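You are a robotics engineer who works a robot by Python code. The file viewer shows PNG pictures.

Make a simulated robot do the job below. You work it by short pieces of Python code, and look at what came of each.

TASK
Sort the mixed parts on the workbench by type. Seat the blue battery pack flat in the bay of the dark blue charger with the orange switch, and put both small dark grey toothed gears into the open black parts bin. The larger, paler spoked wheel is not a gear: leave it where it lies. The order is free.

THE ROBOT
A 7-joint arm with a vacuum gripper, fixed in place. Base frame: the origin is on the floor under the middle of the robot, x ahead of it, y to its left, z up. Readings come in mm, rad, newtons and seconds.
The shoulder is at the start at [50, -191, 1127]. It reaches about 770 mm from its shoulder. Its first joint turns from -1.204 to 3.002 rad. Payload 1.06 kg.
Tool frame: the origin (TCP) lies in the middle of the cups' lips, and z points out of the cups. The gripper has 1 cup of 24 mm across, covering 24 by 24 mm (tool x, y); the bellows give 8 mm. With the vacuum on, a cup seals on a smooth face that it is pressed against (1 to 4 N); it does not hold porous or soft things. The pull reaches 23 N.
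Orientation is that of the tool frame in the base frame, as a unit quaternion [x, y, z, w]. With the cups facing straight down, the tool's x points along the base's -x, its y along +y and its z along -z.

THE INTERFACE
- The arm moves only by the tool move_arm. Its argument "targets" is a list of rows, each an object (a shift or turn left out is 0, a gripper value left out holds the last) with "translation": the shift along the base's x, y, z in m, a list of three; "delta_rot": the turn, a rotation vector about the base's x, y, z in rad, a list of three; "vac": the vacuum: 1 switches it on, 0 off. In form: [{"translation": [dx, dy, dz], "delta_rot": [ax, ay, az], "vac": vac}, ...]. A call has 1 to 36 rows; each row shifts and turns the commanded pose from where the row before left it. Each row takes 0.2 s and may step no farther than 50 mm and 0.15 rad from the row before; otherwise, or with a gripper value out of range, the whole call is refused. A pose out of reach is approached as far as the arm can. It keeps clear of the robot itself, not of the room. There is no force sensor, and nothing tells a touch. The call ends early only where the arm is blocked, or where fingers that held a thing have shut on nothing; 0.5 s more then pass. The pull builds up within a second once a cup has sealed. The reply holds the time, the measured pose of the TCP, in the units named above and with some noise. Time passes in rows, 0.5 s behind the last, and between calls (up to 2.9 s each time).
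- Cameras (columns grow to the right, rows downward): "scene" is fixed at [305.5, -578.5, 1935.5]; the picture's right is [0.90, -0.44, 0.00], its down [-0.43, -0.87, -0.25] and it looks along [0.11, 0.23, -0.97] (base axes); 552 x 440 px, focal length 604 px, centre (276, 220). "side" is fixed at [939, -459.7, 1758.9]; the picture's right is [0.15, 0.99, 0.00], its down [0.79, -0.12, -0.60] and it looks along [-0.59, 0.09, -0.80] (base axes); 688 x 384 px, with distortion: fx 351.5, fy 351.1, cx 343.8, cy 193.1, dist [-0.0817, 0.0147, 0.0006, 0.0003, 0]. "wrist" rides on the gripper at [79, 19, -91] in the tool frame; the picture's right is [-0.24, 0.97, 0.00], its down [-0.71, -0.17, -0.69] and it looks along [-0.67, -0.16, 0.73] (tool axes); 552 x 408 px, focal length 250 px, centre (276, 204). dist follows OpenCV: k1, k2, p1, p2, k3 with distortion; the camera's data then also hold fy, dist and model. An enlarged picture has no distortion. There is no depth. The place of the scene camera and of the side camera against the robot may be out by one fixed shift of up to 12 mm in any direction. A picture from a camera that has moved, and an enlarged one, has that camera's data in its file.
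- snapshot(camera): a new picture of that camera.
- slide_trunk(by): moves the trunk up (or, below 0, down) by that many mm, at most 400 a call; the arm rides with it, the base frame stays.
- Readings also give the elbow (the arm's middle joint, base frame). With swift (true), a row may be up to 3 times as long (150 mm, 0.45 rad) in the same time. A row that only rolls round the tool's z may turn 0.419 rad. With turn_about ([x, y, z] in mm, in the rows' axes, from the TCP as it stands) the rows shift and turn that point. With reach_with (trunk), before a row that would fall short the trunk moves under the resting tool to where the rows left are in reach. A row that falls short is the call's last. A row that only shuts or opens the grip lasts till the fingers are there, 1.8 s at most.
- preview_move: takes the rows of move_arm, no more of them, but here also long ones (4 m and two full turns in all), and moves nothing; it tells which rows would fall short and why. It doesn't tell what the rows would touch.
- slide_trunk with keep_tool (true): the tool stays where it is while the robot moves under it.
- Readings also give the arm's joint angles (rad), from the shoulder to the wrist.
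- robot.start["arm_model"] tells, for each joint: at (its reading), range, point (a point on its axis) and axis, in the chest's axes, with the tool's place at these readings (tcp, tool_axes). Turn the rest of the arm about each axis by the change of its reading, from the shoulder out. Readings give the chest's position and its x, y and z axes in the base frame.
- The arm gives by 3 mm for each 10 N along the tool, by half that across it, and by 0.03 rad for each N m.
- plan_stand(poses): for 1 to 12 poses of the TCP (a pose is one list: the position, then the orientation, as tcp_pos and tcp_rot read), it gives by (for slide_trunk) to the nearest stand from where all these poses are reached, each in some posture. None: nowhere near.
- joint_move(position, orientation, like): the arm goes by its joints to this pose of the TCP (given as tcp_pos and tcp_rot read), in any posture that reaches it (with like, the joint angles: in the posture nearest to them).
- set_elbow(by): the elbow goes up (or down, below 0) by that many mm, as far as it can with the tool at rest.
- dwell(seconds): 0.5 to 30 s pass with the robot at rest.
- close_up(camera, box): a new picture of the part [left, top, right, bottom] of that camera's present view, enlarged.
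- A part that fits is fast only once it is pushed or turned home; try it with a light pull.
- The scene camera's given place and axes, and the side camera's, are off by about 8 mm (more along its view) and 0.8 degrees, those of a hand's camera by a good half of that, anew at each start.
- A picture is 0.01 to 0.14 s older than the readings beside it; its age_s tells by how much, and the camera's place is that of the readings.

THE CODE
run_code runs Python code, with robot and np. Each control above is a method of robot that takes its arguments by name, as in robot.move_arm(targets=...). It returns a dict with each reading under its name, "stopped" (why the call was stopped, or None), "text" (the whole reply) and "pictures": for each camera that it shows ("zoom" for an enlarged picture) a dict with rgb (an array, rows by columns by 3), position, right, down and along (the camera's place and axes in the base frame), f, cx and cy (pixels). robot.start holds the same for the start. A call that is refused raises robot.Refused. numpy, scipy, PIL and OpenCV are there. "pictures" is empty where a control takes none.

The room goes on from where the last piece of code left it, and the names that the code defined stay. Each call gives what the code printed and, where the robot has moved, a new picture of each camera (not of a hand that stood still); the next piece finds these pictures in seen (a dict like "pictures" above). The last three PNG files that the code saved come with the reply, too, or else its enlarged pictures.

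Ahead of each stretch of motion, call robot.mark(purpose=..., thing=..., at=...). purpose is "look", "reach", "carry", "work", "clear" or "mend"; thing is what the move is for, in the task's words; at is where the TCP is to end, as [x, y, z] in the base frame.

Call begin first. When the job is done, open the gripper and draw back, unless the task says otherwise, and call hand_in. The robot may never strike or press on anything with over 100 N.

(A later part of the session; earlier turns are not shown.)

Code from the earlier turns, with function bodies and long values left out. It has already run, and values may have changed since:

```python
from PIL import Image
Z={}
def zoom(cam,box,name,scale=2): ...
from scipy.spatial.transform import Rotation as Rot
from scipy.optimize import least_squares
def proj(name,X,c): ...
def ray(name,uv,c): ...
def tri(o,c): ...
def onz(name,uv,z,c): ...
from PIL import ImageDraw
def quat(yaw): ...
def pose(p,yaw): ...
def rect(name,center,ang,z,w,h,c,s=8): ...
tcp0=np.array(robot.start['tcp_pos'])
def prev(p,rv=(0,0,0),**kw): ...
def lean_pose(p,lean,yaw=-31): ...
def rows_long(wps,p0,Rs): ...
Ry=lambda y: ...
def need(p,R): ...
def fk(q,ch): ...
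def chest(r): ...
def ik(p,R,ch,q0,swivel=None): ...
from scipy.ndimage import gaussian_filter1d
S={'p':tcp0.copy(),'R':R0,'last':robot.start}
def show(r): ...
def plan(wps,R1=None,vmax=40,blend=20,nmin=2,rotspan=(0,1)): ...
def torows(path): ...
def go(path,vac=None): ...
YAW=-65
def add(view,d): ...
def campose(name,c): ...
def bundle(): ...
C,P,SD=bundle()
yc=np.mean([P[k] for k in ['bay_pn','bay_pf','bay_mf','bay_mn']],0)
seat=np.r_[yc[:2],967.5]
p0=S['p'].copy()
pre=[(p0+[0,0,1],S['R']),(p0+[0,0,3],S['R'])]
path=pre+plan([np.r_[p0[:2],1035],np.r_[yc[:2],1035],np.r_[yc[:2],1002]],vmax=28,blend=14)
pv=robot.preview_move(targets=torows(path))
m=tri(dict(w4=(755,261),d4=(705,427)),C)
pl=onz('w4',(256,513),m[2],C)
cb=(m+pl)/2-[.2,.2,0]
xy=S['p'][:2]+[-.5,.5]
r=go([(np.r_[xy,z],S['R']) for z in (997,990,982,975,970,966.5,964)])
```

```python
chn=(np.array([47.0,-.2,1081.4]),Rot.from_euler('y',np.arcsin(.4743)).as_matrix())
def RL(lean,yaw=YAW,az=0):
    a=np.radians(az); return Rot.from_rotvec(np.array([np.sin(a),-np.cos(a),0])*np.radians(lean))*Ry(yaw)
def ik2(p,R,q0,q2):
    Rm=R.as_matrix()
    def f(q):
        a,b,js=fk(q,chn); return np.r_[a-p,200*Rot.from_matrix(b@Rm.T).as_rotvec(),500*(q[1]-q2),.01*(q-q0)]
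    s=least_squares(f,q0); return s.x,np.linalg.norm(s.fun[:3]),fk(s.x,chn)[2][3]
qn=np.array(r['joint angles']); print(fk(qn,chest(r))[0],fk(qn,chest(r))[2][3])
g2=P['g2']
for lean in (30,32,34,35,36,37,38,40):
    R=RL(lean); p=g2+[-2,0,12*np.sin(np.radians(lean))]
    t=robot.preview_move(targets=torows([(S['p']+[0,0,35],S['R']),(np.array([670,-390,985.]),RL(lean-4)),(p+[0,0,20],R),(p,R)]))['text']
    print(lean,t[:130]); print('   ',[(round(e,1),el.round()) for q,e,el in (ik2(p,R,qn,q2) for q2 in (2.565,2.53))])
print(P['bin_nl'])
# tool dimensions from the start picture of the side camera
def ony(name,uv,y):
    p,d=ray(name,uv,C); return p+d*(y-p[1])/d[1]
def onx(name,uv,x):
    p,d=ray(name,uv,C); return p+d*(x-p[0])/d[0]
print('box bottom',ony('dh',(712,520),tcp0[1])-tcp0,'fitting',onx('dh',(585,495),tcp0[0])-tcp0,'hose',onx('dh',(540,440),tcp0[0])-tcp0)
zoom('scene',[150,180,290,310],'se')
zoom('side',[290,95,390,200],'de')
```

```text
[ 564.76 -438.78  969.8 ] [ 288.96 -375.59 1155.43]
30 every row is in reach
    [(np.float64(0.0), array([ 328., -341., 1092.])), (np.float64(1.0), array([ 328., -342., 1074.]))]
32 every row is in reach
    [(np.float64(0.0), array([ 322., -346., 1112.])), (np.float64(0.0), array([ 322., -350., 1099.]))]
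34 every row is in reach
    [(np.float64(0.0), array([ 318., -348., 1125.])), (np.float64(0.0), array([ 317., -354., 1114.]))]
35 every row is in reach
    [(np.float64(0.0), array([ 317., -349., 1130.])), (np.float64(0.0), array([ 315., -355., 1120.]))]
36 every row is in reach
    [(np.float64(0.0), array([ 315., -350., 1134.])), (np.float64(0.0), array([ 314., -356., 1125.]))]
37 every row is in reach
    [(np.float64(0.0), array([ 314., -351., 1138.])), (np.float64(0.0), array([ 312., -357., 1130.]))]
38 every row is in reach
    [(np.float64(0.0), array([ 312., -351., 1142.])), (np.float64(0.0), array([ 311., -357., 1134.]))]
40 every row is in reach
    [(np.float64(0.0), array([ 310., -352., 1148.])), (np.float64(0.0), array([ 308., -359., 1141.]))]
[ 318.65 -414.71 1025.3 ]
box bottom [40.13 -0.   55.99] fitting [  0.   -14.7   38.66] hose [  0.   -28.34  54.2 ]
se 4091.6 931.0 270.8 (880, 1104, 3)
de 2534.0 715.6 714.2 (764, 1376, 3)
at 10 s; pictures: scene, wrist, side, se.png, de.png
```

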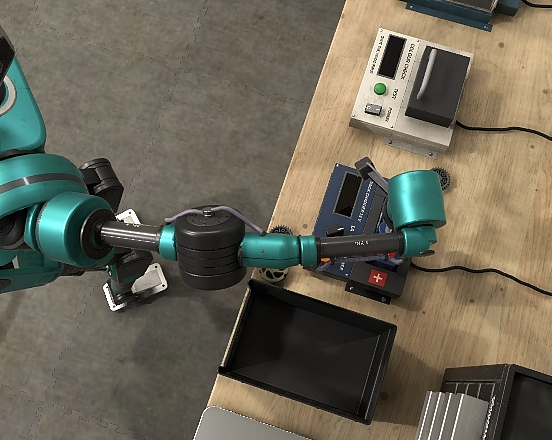

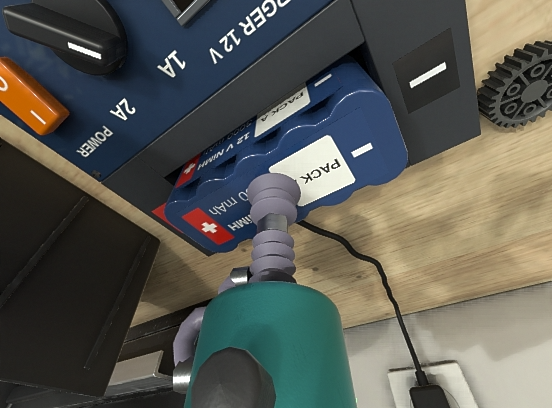

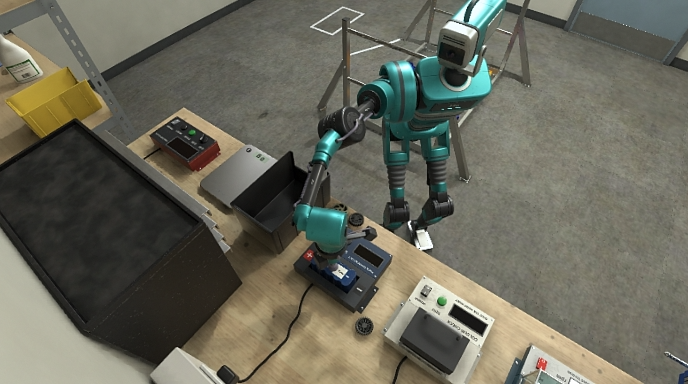

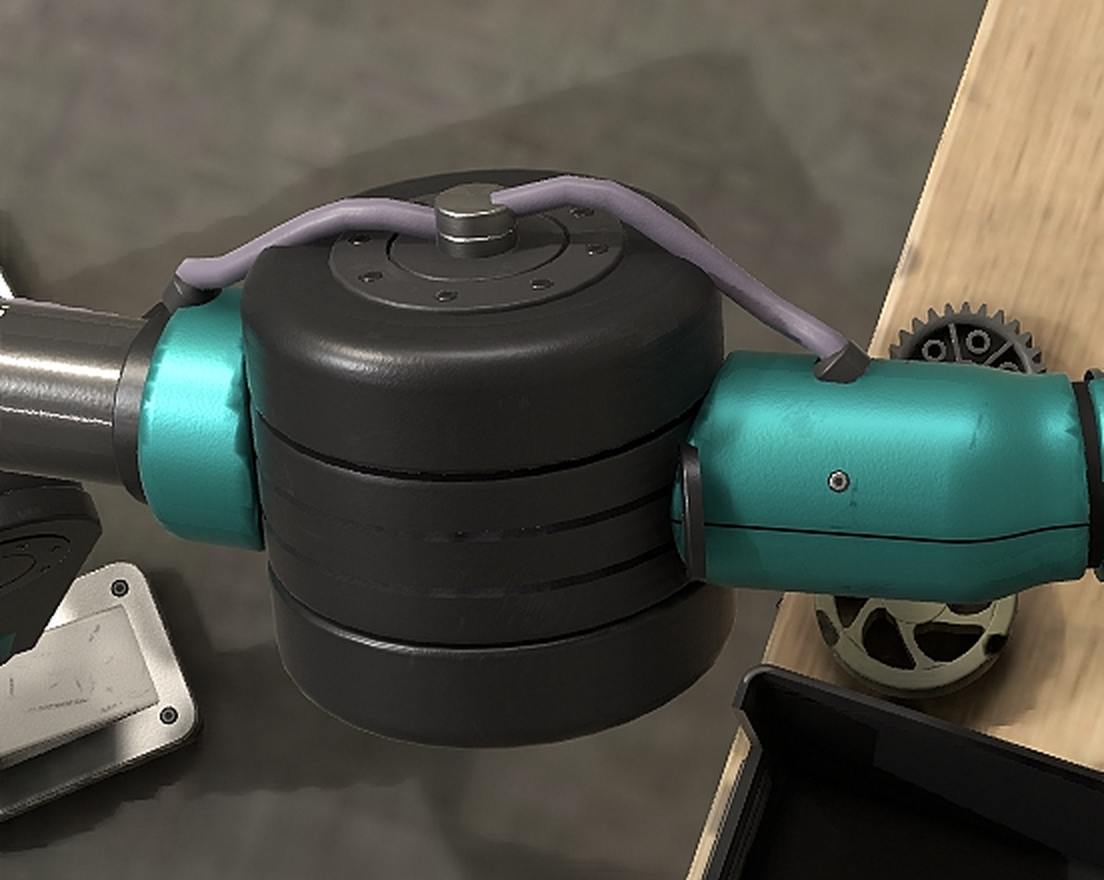

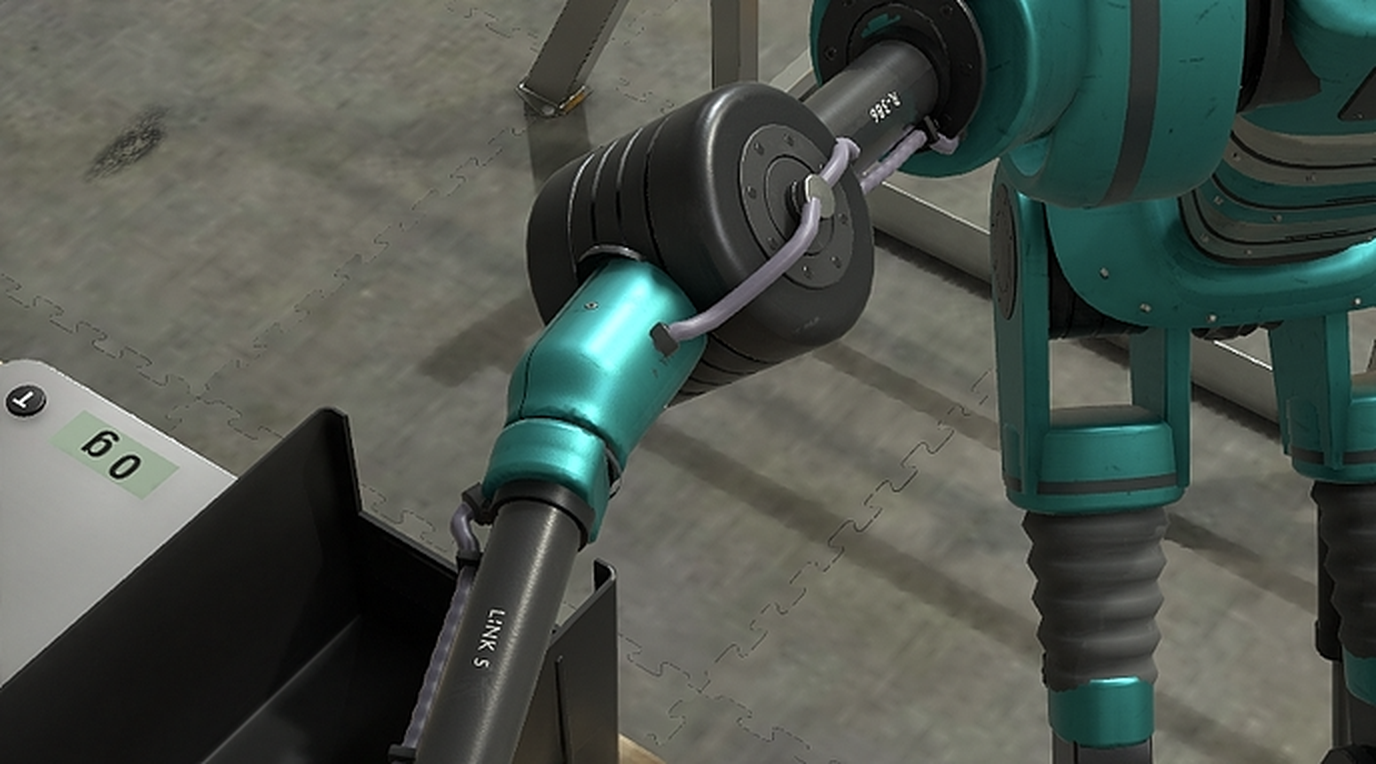

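```python
AZ=-12; ua=np.array([np.cos(np.radians(AZ)),np.sin(np.radians(AZ)),0])
def lip_pose(gc,lean,press):
    l=np.radians(lean); edge=np.array([gc[0],gc[1],913.2-press])-12*ua
    return edge+12*(ua*np.cos(l)+np.array([0,0,np.sin(l)])),RL(lean,az=AZ)
pt,Rt=lip_pose(g2,31,3.0); print(pt)
p0=S['p'].copy();Rs=S['R']
up=[(p0,Rs),(p0+[0,0,2],Rs),(p0+[0,0,7],Rs)]
S['p']=p0+[0,0,7]
path=plan([np.r_[p0[:2],1000],np.array([655,-400,1000.]),pt+[-3,0,35],pt+[0,0,7]],Rt,vmax=28,blend=12,rotspan=(.1,.75))+[(pt+[0,0,3],Rt),(pt,Rt)]
S['p']=p0
lane=np.array([-.711,.704,0]); side=np.array([.704,.711,0])
def gear_at(d): return g2+lane*d+side*7*min(d/30,1)
def lean_at(d): return np.degrees(np.arcsin(np.sin(np.radians(31))*max(0,(gear_at(d)[0]-596)/(g2[0]-596))))
drag=[lip_pose(gear_at(d),lean_at(d),3) for d in np.arange(10,161,10)]
for p,R in drag[::3]:
    q,e,el=ik2(p,R,qn,2.54); print(p,round(e,1),el.round(),np.linalg.norm(el-P['bin_nl']).round())
for p,R in path: print(p.round(),np.degrees((R*Rs.inv()).magnitude()).round())
pv=robot.preview_move(targets=torows(up+path+drag)); print(len(path),pv['text'])
if 'every row' in pv['text']:
    robot.mark(purpose='clear',thing='blue battery pack',at=[float(a) for a in up[-1][0]])
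    r=go(up,vac={0:0})
    robot.mark(purpose='reach',thing='small dark grey toothed gear',at=[float(a) for a in pt])
    r=go(path,vac={len(path)-2:1})
    zoom('wrist',[180,110,380,300],'w6')
    zoom('side',[325,270,415,350],'d6')
```

```text
[ 698.31 -383.81  916.38]
[ 693.02 -375.15  916.06] 0.0 [ 326. -343. 1096.] 101.0
[ 675.5  -350.82  914.98] 0.0 [ 325. -343. 1107.] 109.0
[ 654.62 -329.8   913.72] 0.0 [ 324. -343. 1114.] 114.0
[ 633.6  -308.74  912.45] 0.0 [ 324. -342. 1117.] 117.0
[ 612.44 -287.66  911.18] 0.0 [ 324. -341. 1116.] 117.0
[ 591.15 -266.55  910.2 ] 0.0 [ 323. -342. 1123.] 122.0
[ 566. -438.  977.] 0.0
[ 570. -437.  994.] 1.0
[ 593. -427. 1000.] 7.0
[ 617. -416. 1000.] 13.0
[ 642. -406.  999.] 19.0
[ 664. -396.  989.] 25.0
[ 681. -390.  969.] 31.0
[ 694. -385.  947.] 31.0
[ 698. -384.  930.] 31.0
[ 698. -384.  923.] 31.0
[ 698. -384.  919.] 31.0
[ 698. -384.  916.] 31.0
12 every row is in reach
t 11.9 stopped None tcp [565.5, -438.0, 971.1] cmd [ 566.1  -438.47  971.  ] roterr deg [ 0.04 -0.16 -0.25]
t: 11.9
tcp_pos: [565.5, -438.0, 971.1]
tcp_rot: [0.539, 0.842, 0.001, 0.001]
joint angles: [-0.613, 2.445, 0.44, 0.574, -0.698, 1.484, -2.375]
elbow: [290.2, -375.3, 1157.8]
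joints allow a turn about the tool's z of: [5.411, -0.524]
trunk travel left (down, up): [-368.0, 125.0]
chest position: [45.7, -0.2, 1081.9]
chest axes: [[0.8804, 0.0, -0.4742], [0.0, 1.0, 0.0], [0.4742, 0.0, 0.8804]]
t 14.7 stopped None tcp [696.8, -385.3, 918.6] cmd [ 698.31 -383.81  916.38] roterr deg [-0.14 -0.14 -0.1 ]
t: 14.7
tcp_pos: [696.8, -385.3, 918.6]
tcp_rot: [0.518, 0.812, 0.093, 0.252]
joint angles: [-0.895, 2.564, 0.735, 0.482, -0.829, 0.857, -2.239]
elbow: [325.4, -340.4, 1099.7]
joints allow a turn about the tool's z of: [5.236, -0.698]
trunk travel left (down, up): [-368.0, 125.0]
chest position: [45.4, 0.1, 1083.6]
chest axes: [[0.8824, 0.0, -0.4705], [0.0, 1.0, 0.0], [0.4705, 0.0, 0.8824]]
w6 1073.4 534.8 403.8 (816, 1104, 3)
d6 3247.8 441.2 -714.4 (764, 1376, 3)
at 15 s; pictures: scene, wrist, side, w6.png, d6.png
```

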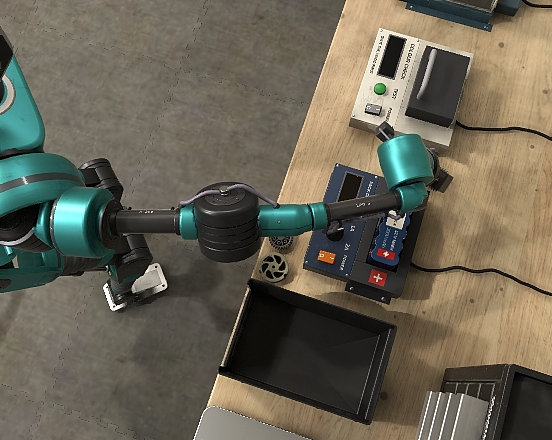

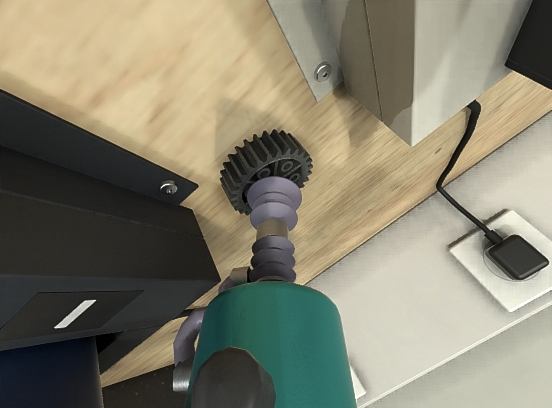

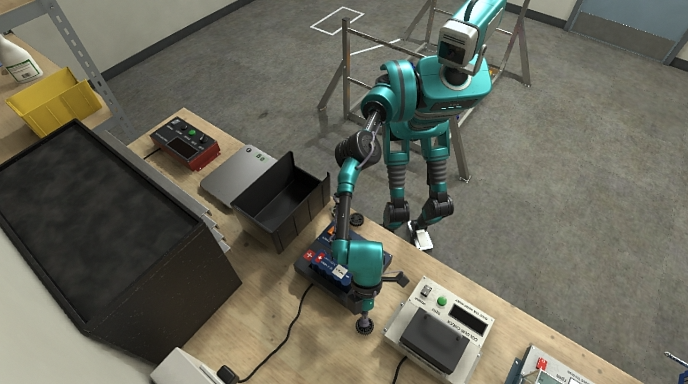

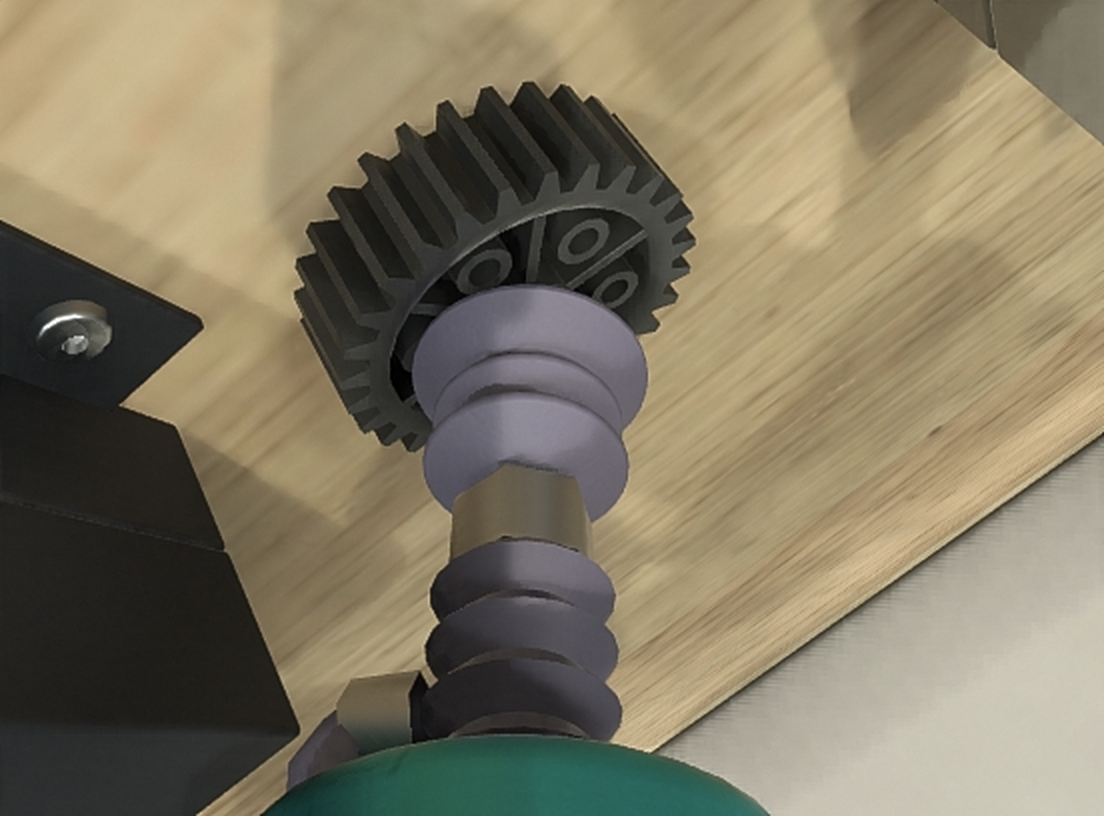

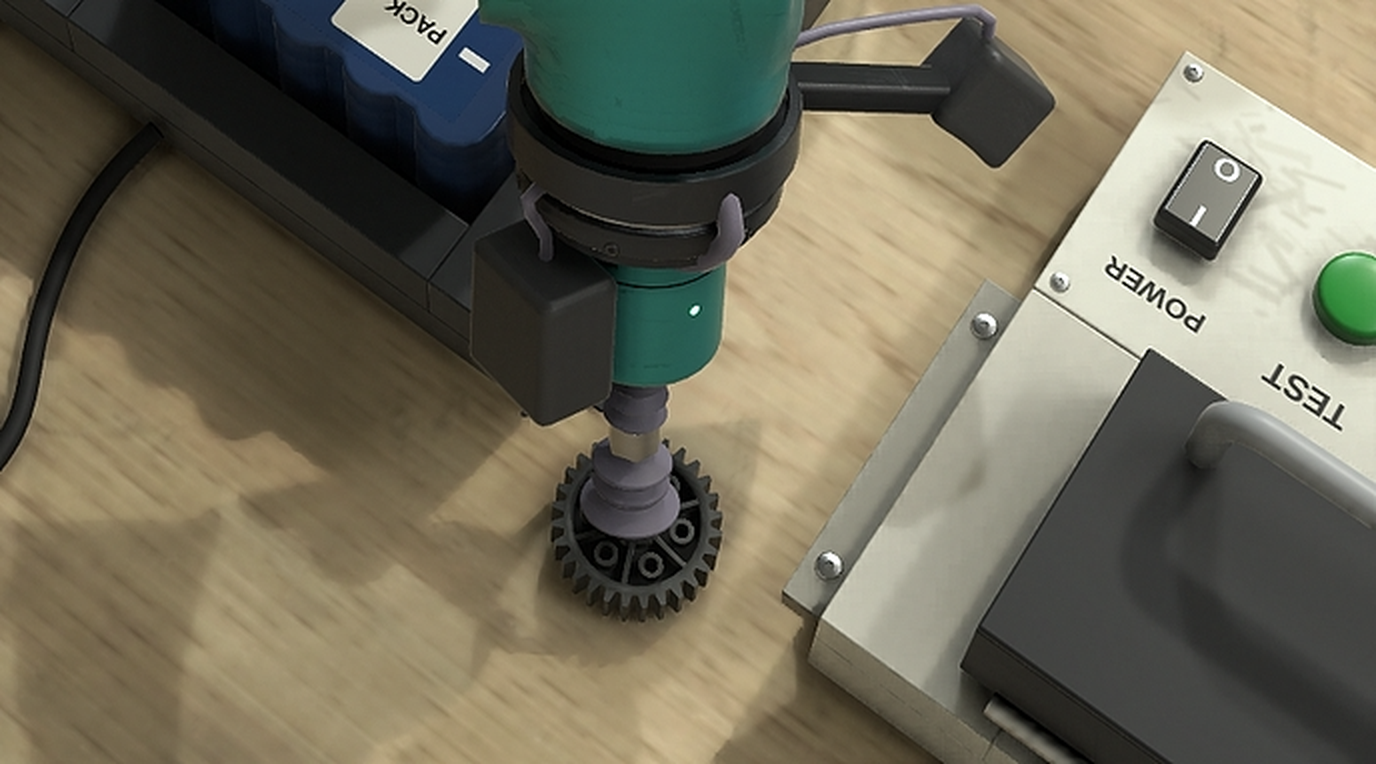

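```python
pe,Re=lip_pose(gear_at(155),0,3)
robot.mark(purpose='work',thing='small dark grey toothed gear',at=[float(a) for a in pe])
r=go([lip_pose(gear_at(d),lean_at(d),3.3) for d in (2.5,6,10)])
def gear_overlay(name,gc,z=913.2):
    im=Image.fromarray(Z[name]['rgb']);dr=ImageDraw.Draw(im);t=np.linspace(0,2*np.pi,73)
    for rad in (21.6,16):
        uv=proj(name,np.array([gc[0],gc[1],z])+rad*np.stack([np.cos(t),np.sin(t),0*t],1),C); dr.line([tuple(a) for a in uv],fill=(255,0,0))
    im.save(name+'.png')
zoom('wrist',[180,110,380,300],'w7');gear_overlay('w7',gear_at(10))
zoom('side',[325,270,415,350],'d7');gear_overlay('d7',gear_at(10))
```

```text
t 16.0 stopped None tcp [693.1, -377.6, 916.6] cmd [ 693.02 -375.15  915.76] roterr deg [-0.02  0.03 -0.02]
t: 16.0
tcp_pos: [693.1, -377.6, 916.6]
tcp_rot: [0.52, 0.816, 0.088, 0.236]
joint angles: [-0.878, 2.567, 0.723, 0.508, -0.834, 0.885, -2.215]
elbow: [326.8, -337.4, 1103.0]
joints allow a turn about the tool's z of: [5.061, -0.698]
trunk travel left (down, up): [-368.0, 125.0]
chest position: [45.5, 0.1, 1083.6]
chest axes: [[0.8823, 0.0, -0.4706], [0.0, 1.0, 0.0], [0.4706, 0.0, 0.8823]]
w7 1073.4 534.8 403.8 (816, 1104, 3)
d7 3247.8 441.2 -714.4 (764, 1376, 3)
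at 16 s; pictures: scene, wrist, side, w7.png, d7.png
```

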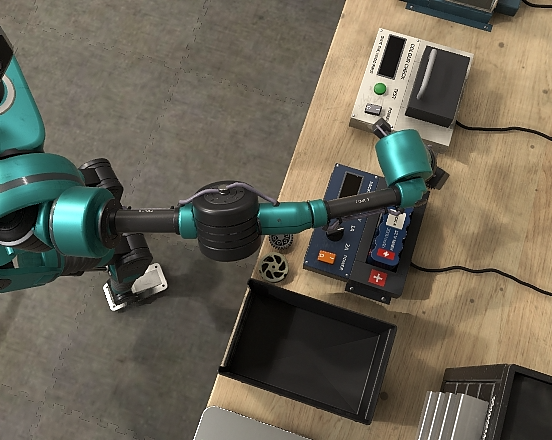

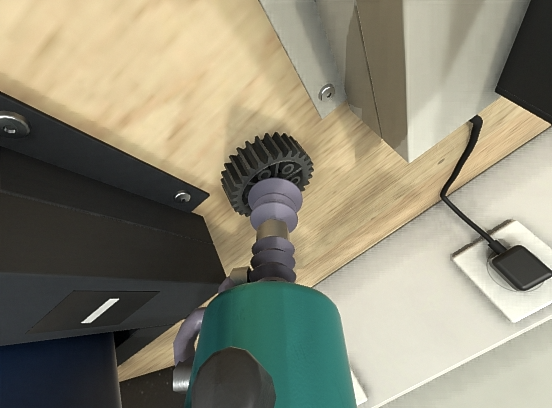

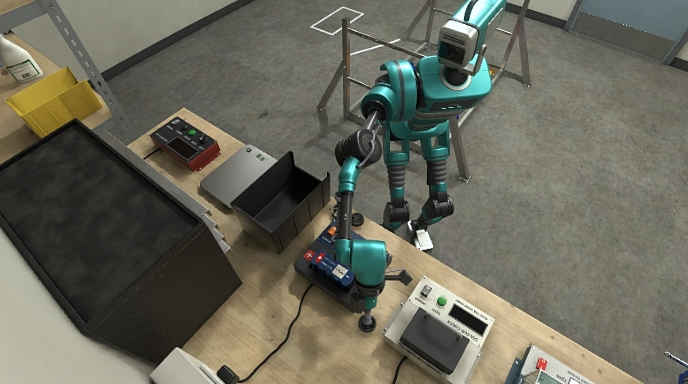

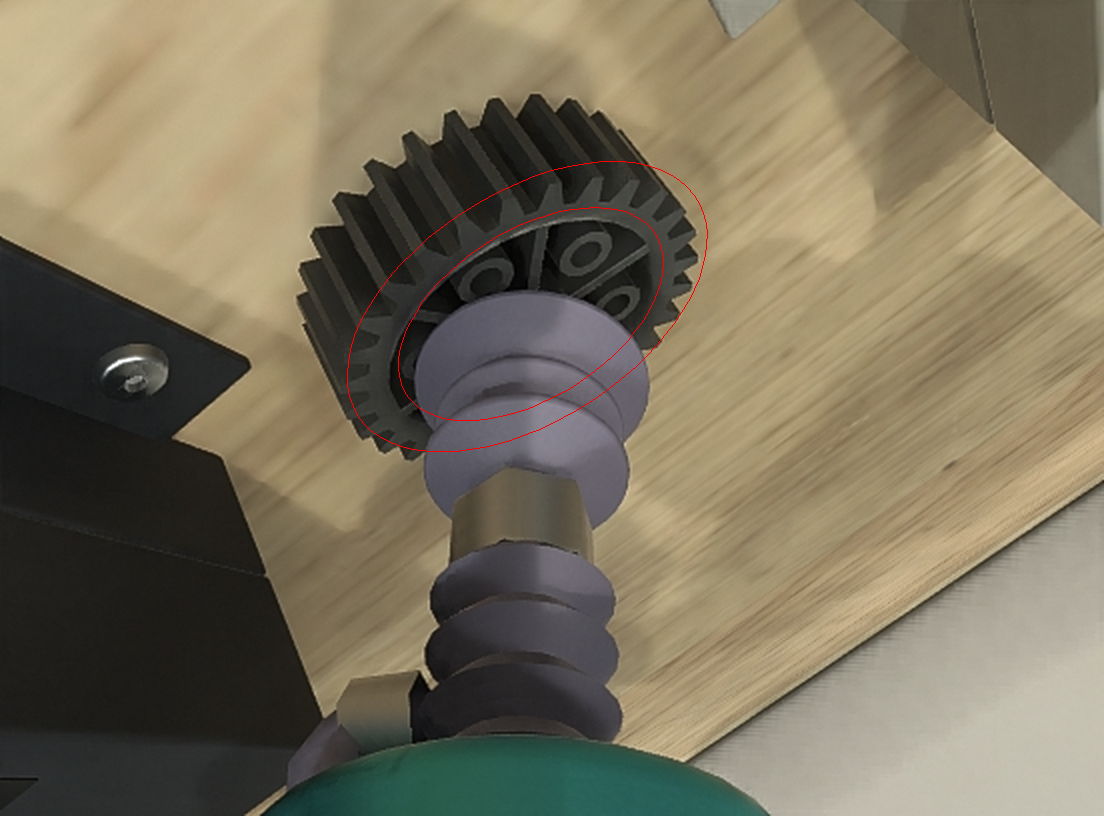

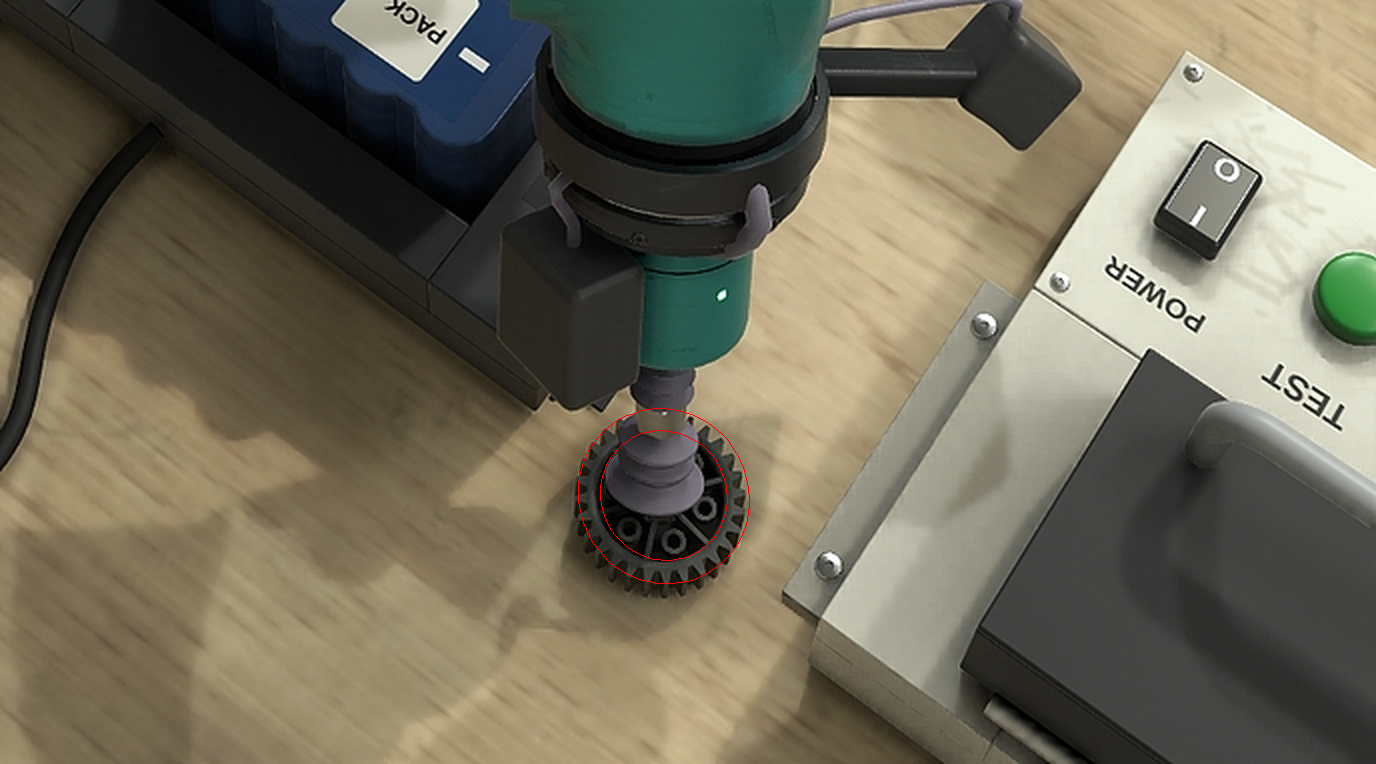

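```python
r=go([lip_pose(gear_at(d),lean_at(d),3.3) for d in (16,26,38,50,62,74,85,92)]); print(lean_at(92))
zoom('wrist',[180,110,380,300],'w8');gear_overlay('w8',gear_at(92))
zoom('side',[340,255,430,335],'d8');gear_overlay('d8',gear_at(92))
```

```text
t 18.0 stopped None tcp [638.0, -315.5, 914.3] cmd [ 639.22 -314.36  912.49] roterr deg [-0.21  0.07 -0.13]
t: 18.0
tcp_pos: [638.0, -315.5, 914.3]
tcp_rot: [0.535, 0.838, 0.036, 0.102]
joint angles: [-0.787, 2.564, 0.813, 0.717, -1.005, 1.18, -2.004]
elbow: [323.0, -338.8, 1128.6]
joints allow a turn about the tool's z of: [4.887, -0.873]
trunk travel left (down, up): [-368.0, 125.0]
chest position: [46.0, -0.3, 1082.3]
chest axes: [[0.8808, 0.0, -0.4734], [0.0, 1.0, 0.0], [0.4734, 0.0, 0.8808]]
12.441975203906926
w8 1073.4 534.8 403.8 (816, 1104, 3)
d8 3258.2 299.0 -575.8 (764, 1376, 3)
at 18 s; pictures: scene, wrist, side, w8.png, d8.png
```

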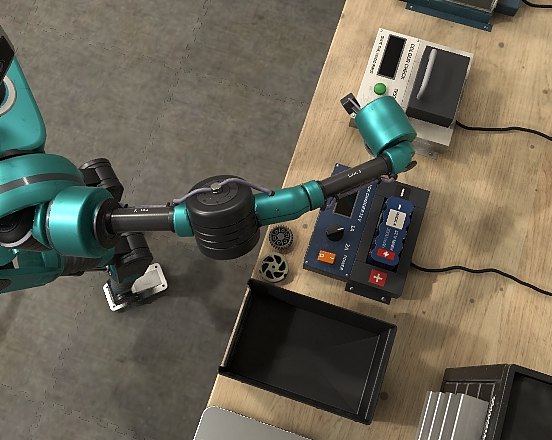

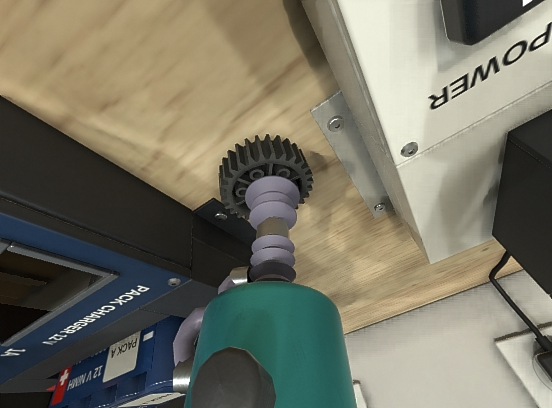

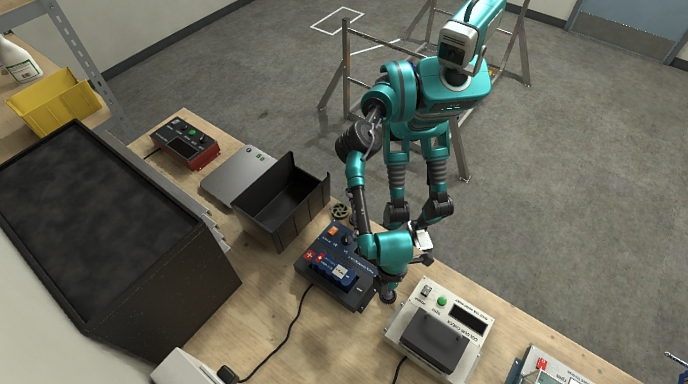

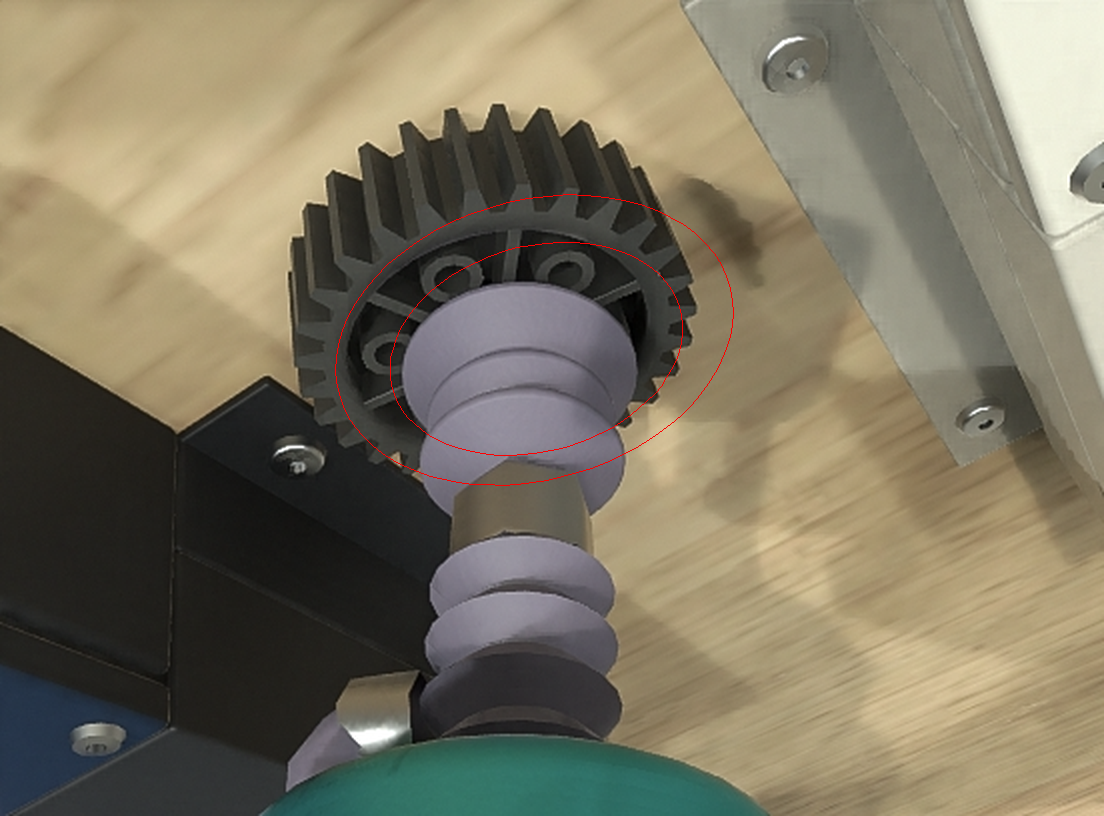

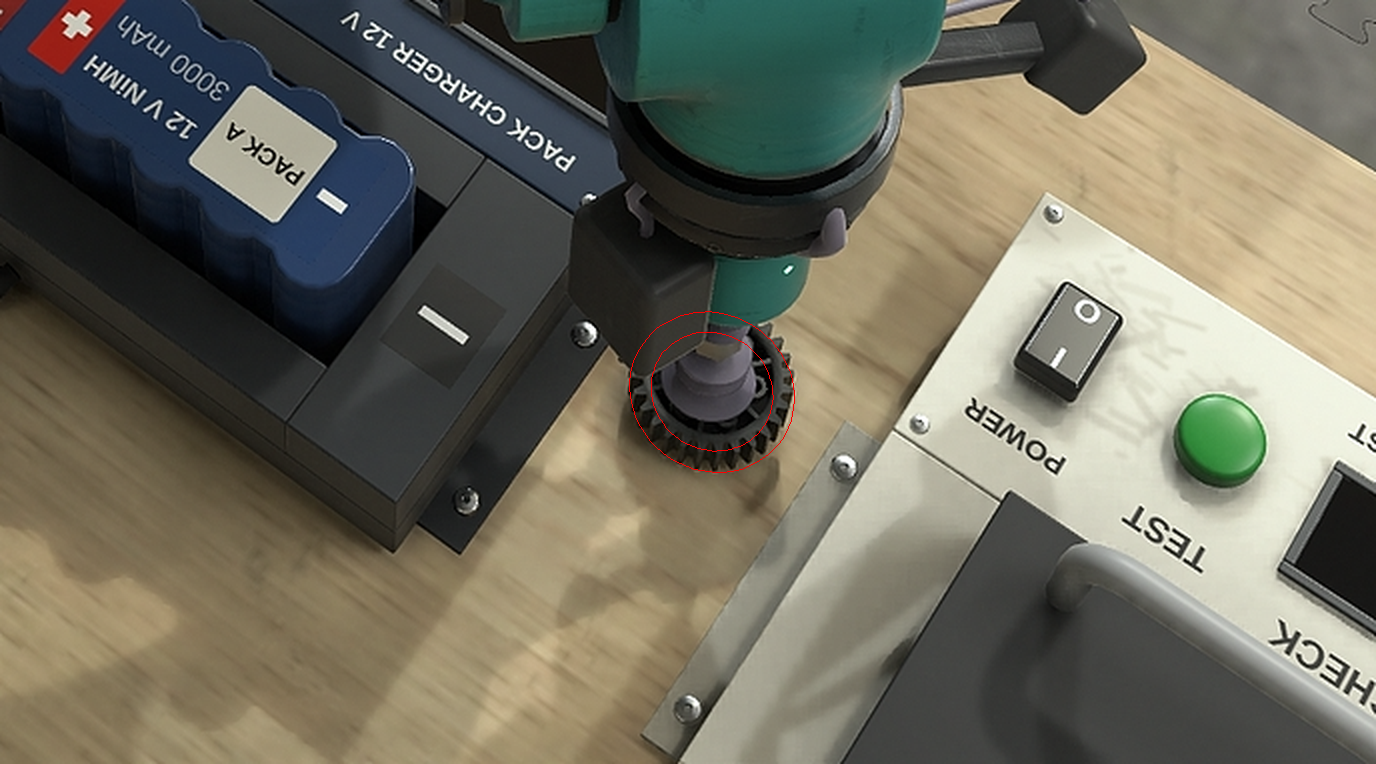

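```python
zoom('wrist',[212,140,322,230],'w9')
zoom('side',[376,285,402,307],'d9')
```

```text
w9 2266.0 633.6 580.2 (816, 1104, 3)
d9 10068.2 -618.2 -2593.0 (764, 1376, 3)
at 18 s; pictures: w9.png, d9.png
```

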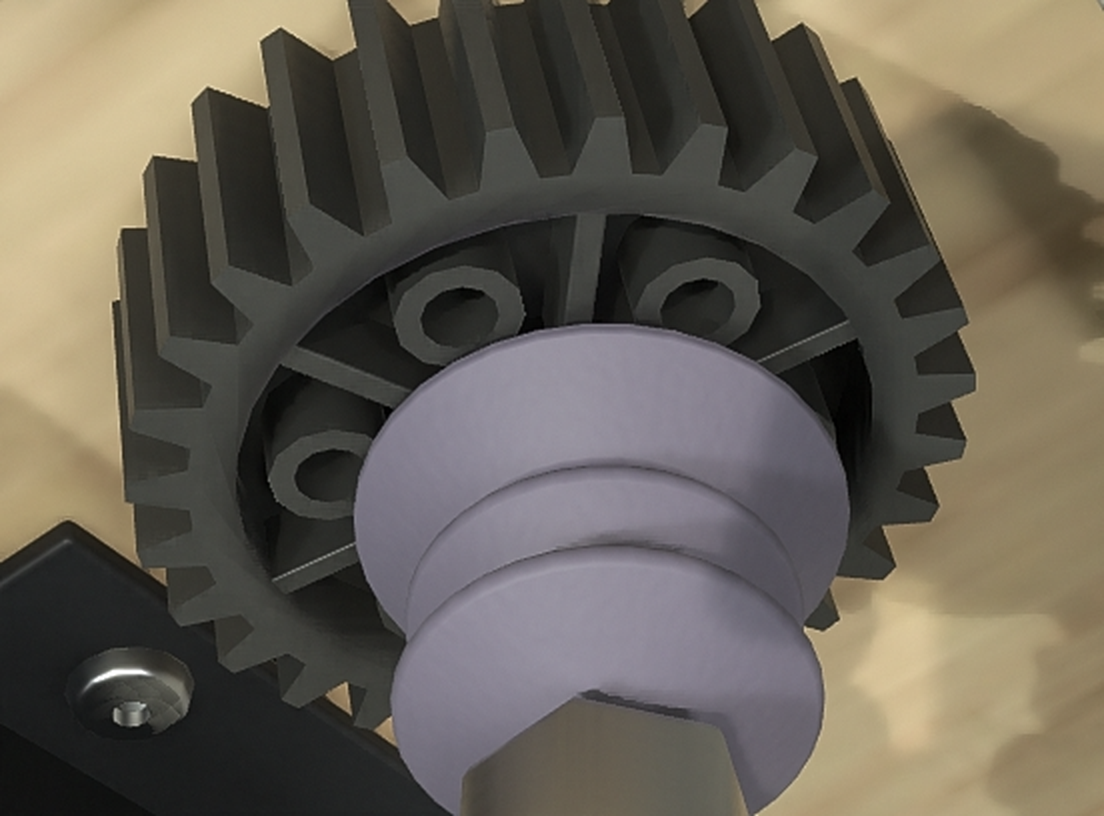

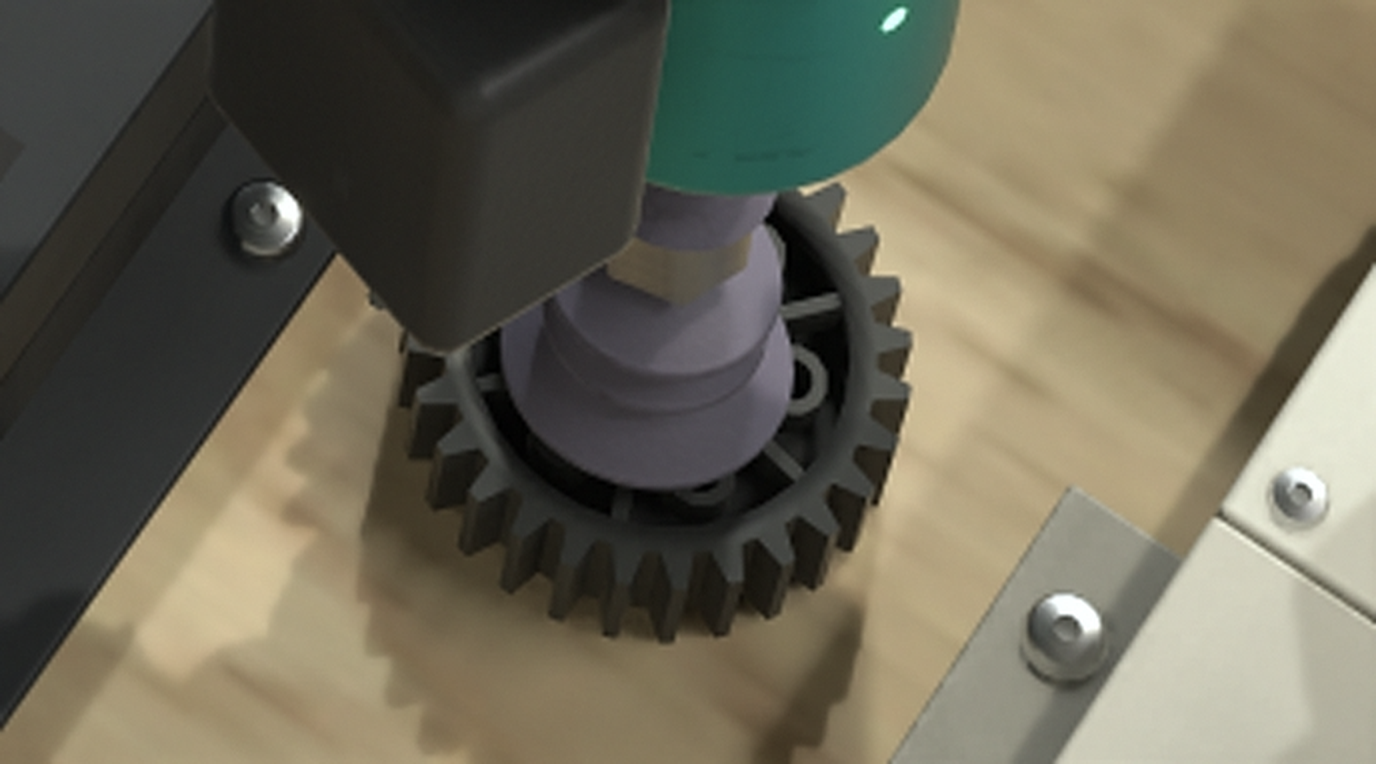

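```python
tips=np.array([(364,727),(291,702),(225,665),(176,616),(143,558),(129,492),(134,421),(165,349),(220,278),(296,213),(395,161),(501,128),(610,117),(715,126),(807,153),(882,197),(934,251),(965,315),(975,383),(964,450),(934,514),(888,574),(830,626)],float)
for N in (28,29,30,31,32):
    best=None
    for sg in (1,-1):
        def f(x):
            a=x[5]+sg*np.arange(len(tips))*2*np.pi/N
            X=x[:3]+Rot.from_rotvec([x[3],x[4],0]).apply(21.5*np.stack([np.cos(a),np.sin(a),0*a],1))
            return (proj('w9',X,C)-tips).ravel()
        s=least_squares(f,[636,-314,913,0,0,-2])
        if best is None or s.cost<best.cost: best=s
    print(N,round(best.cost,1),best.x[:3],np.degrees(best.x[3:5]))
```

```text
28 41.6 [ 635.23 -313.83  912.71] [-0.01 -0.08]
29 2020.1 [ 635.47 -314.58  912.78] [-1.8 -0.6]
30 6968.1 [ 635.7  -315.27  912.94] [-3.66 -1.13]
31 13988.9 [ 635.89 -315.87  913.19] [166.9   49.92]
32 22430.0 [ 636.04 -316.36  913.55] [-7.48 -2.18]
at 18 s; pictures: none, as the robot has not moved
```

```python
from scipy.ndimage import map_coordinates
def lip_edge(name,c0,rr,angs):
    im=Z[name]['rgb'].astype(float); b=im[...,2]-0.5*im[...,1]
    out=[]
    for a in np.radians(angs):
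        t=np.linspace(.88,1.12,200); xs=c0[0]+rr[0]*np.cos(a)*t; ys=c0[1]-rr[1]*np.sin(a)*t
        v=gaussian_filter1d(map_coordinates(b,[ys-.5,xs-.5],order=1),4,order=1); i=np.argmin(v); out.append((xs[i],ys[i]))
    return np.array(out)
E=lip_edge('w9',(602,518),(247,196),np.arange(-20,205,7))
def fitlip(name,E,x0):
    def f(x):
        n=Rot.from_rotvec([x[3],x[4],0]).apply([0,0,1]); o=[]
        for uv in E:
            p,d=ray(name,uv,C); X=p+d*((x[:3]-p)@n)/(d@n); o.append(np.linalg.norm(X-x[:3])-12.47)
        return o
    s=least_squares(f,x0,loss='soft_l1',f_scale=.05); print(s.cost,s.x[:3],np.degrees(s.x[3:]))
fitlip('w9',E,[637,-315,914,0,-.1])
fitlip('wcup',lip_edge('wcup',(547,203),(157,121),np.arange(-20,205,7)),[*tcp0,0,0])
```

```text
0.015908721028442683 [ 637.12 -315.25  915.41] [ -4.99 -10.73]
0.25077435507587303 [ 286.33 -178.14 1287.97] [-2.33 -0.96]
at 18 s; pictures: none, as the robot has not moved
```

```python
ds=(98,108,120,132,142,147)
path=[lip_pose(gear_at(d),12.44*(147-d)/55,3.6) for d in ds]
pv=robot.preview_move(targets=torows(path)); print(pv['text'])
if 'every row' in pv['text']:
    robot.mark(purpose='work',thing='small dark grey toothed gear',at=[float(a) for a in path[-1][0]])
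    r=go(path)
    zoom('wrist',[212,130,332,230],'w10')
    zoom('side',[360,245,440,315],'d10')
```

```text
every row is in reach
t 19.9 stopped None tcp [600.7, -276.3, 911.7] cmd [ 600.39 -275.7   909.6 ] roterr deg [ 0.    0.   -0.19]
t: 19.9
tcp_pos: [600.7, -276.3, 911.7]
tcp_rot: [0.539, 0.843, 0.0, 0.0]
joint angles: [-0.855, 2.56, 1.049, 0.75, -1.15, 1.445, -1.911]
elbow: [327.4, -337.1, 1119.0]
joints allow a turn about the tool's z of: [4.887, -1.047]
trunk travel left (down, up): [-368.0, 125.0]
chest position: [45.9, -0.2, 1082.7]
chest axes: [[0.8812, 0.0, -0.4728], [0.0, 1.0, -0.0001], [0.4728, 0.0001, 0.8812]]
w10 2039.4 584.6 603.8 (816, 1104, 3)
d10 3738.2 82.2 -553.6 (764, 1376, 3)
at 20 s; pictures: scene, wrist, side, w10.png, d10.png
```

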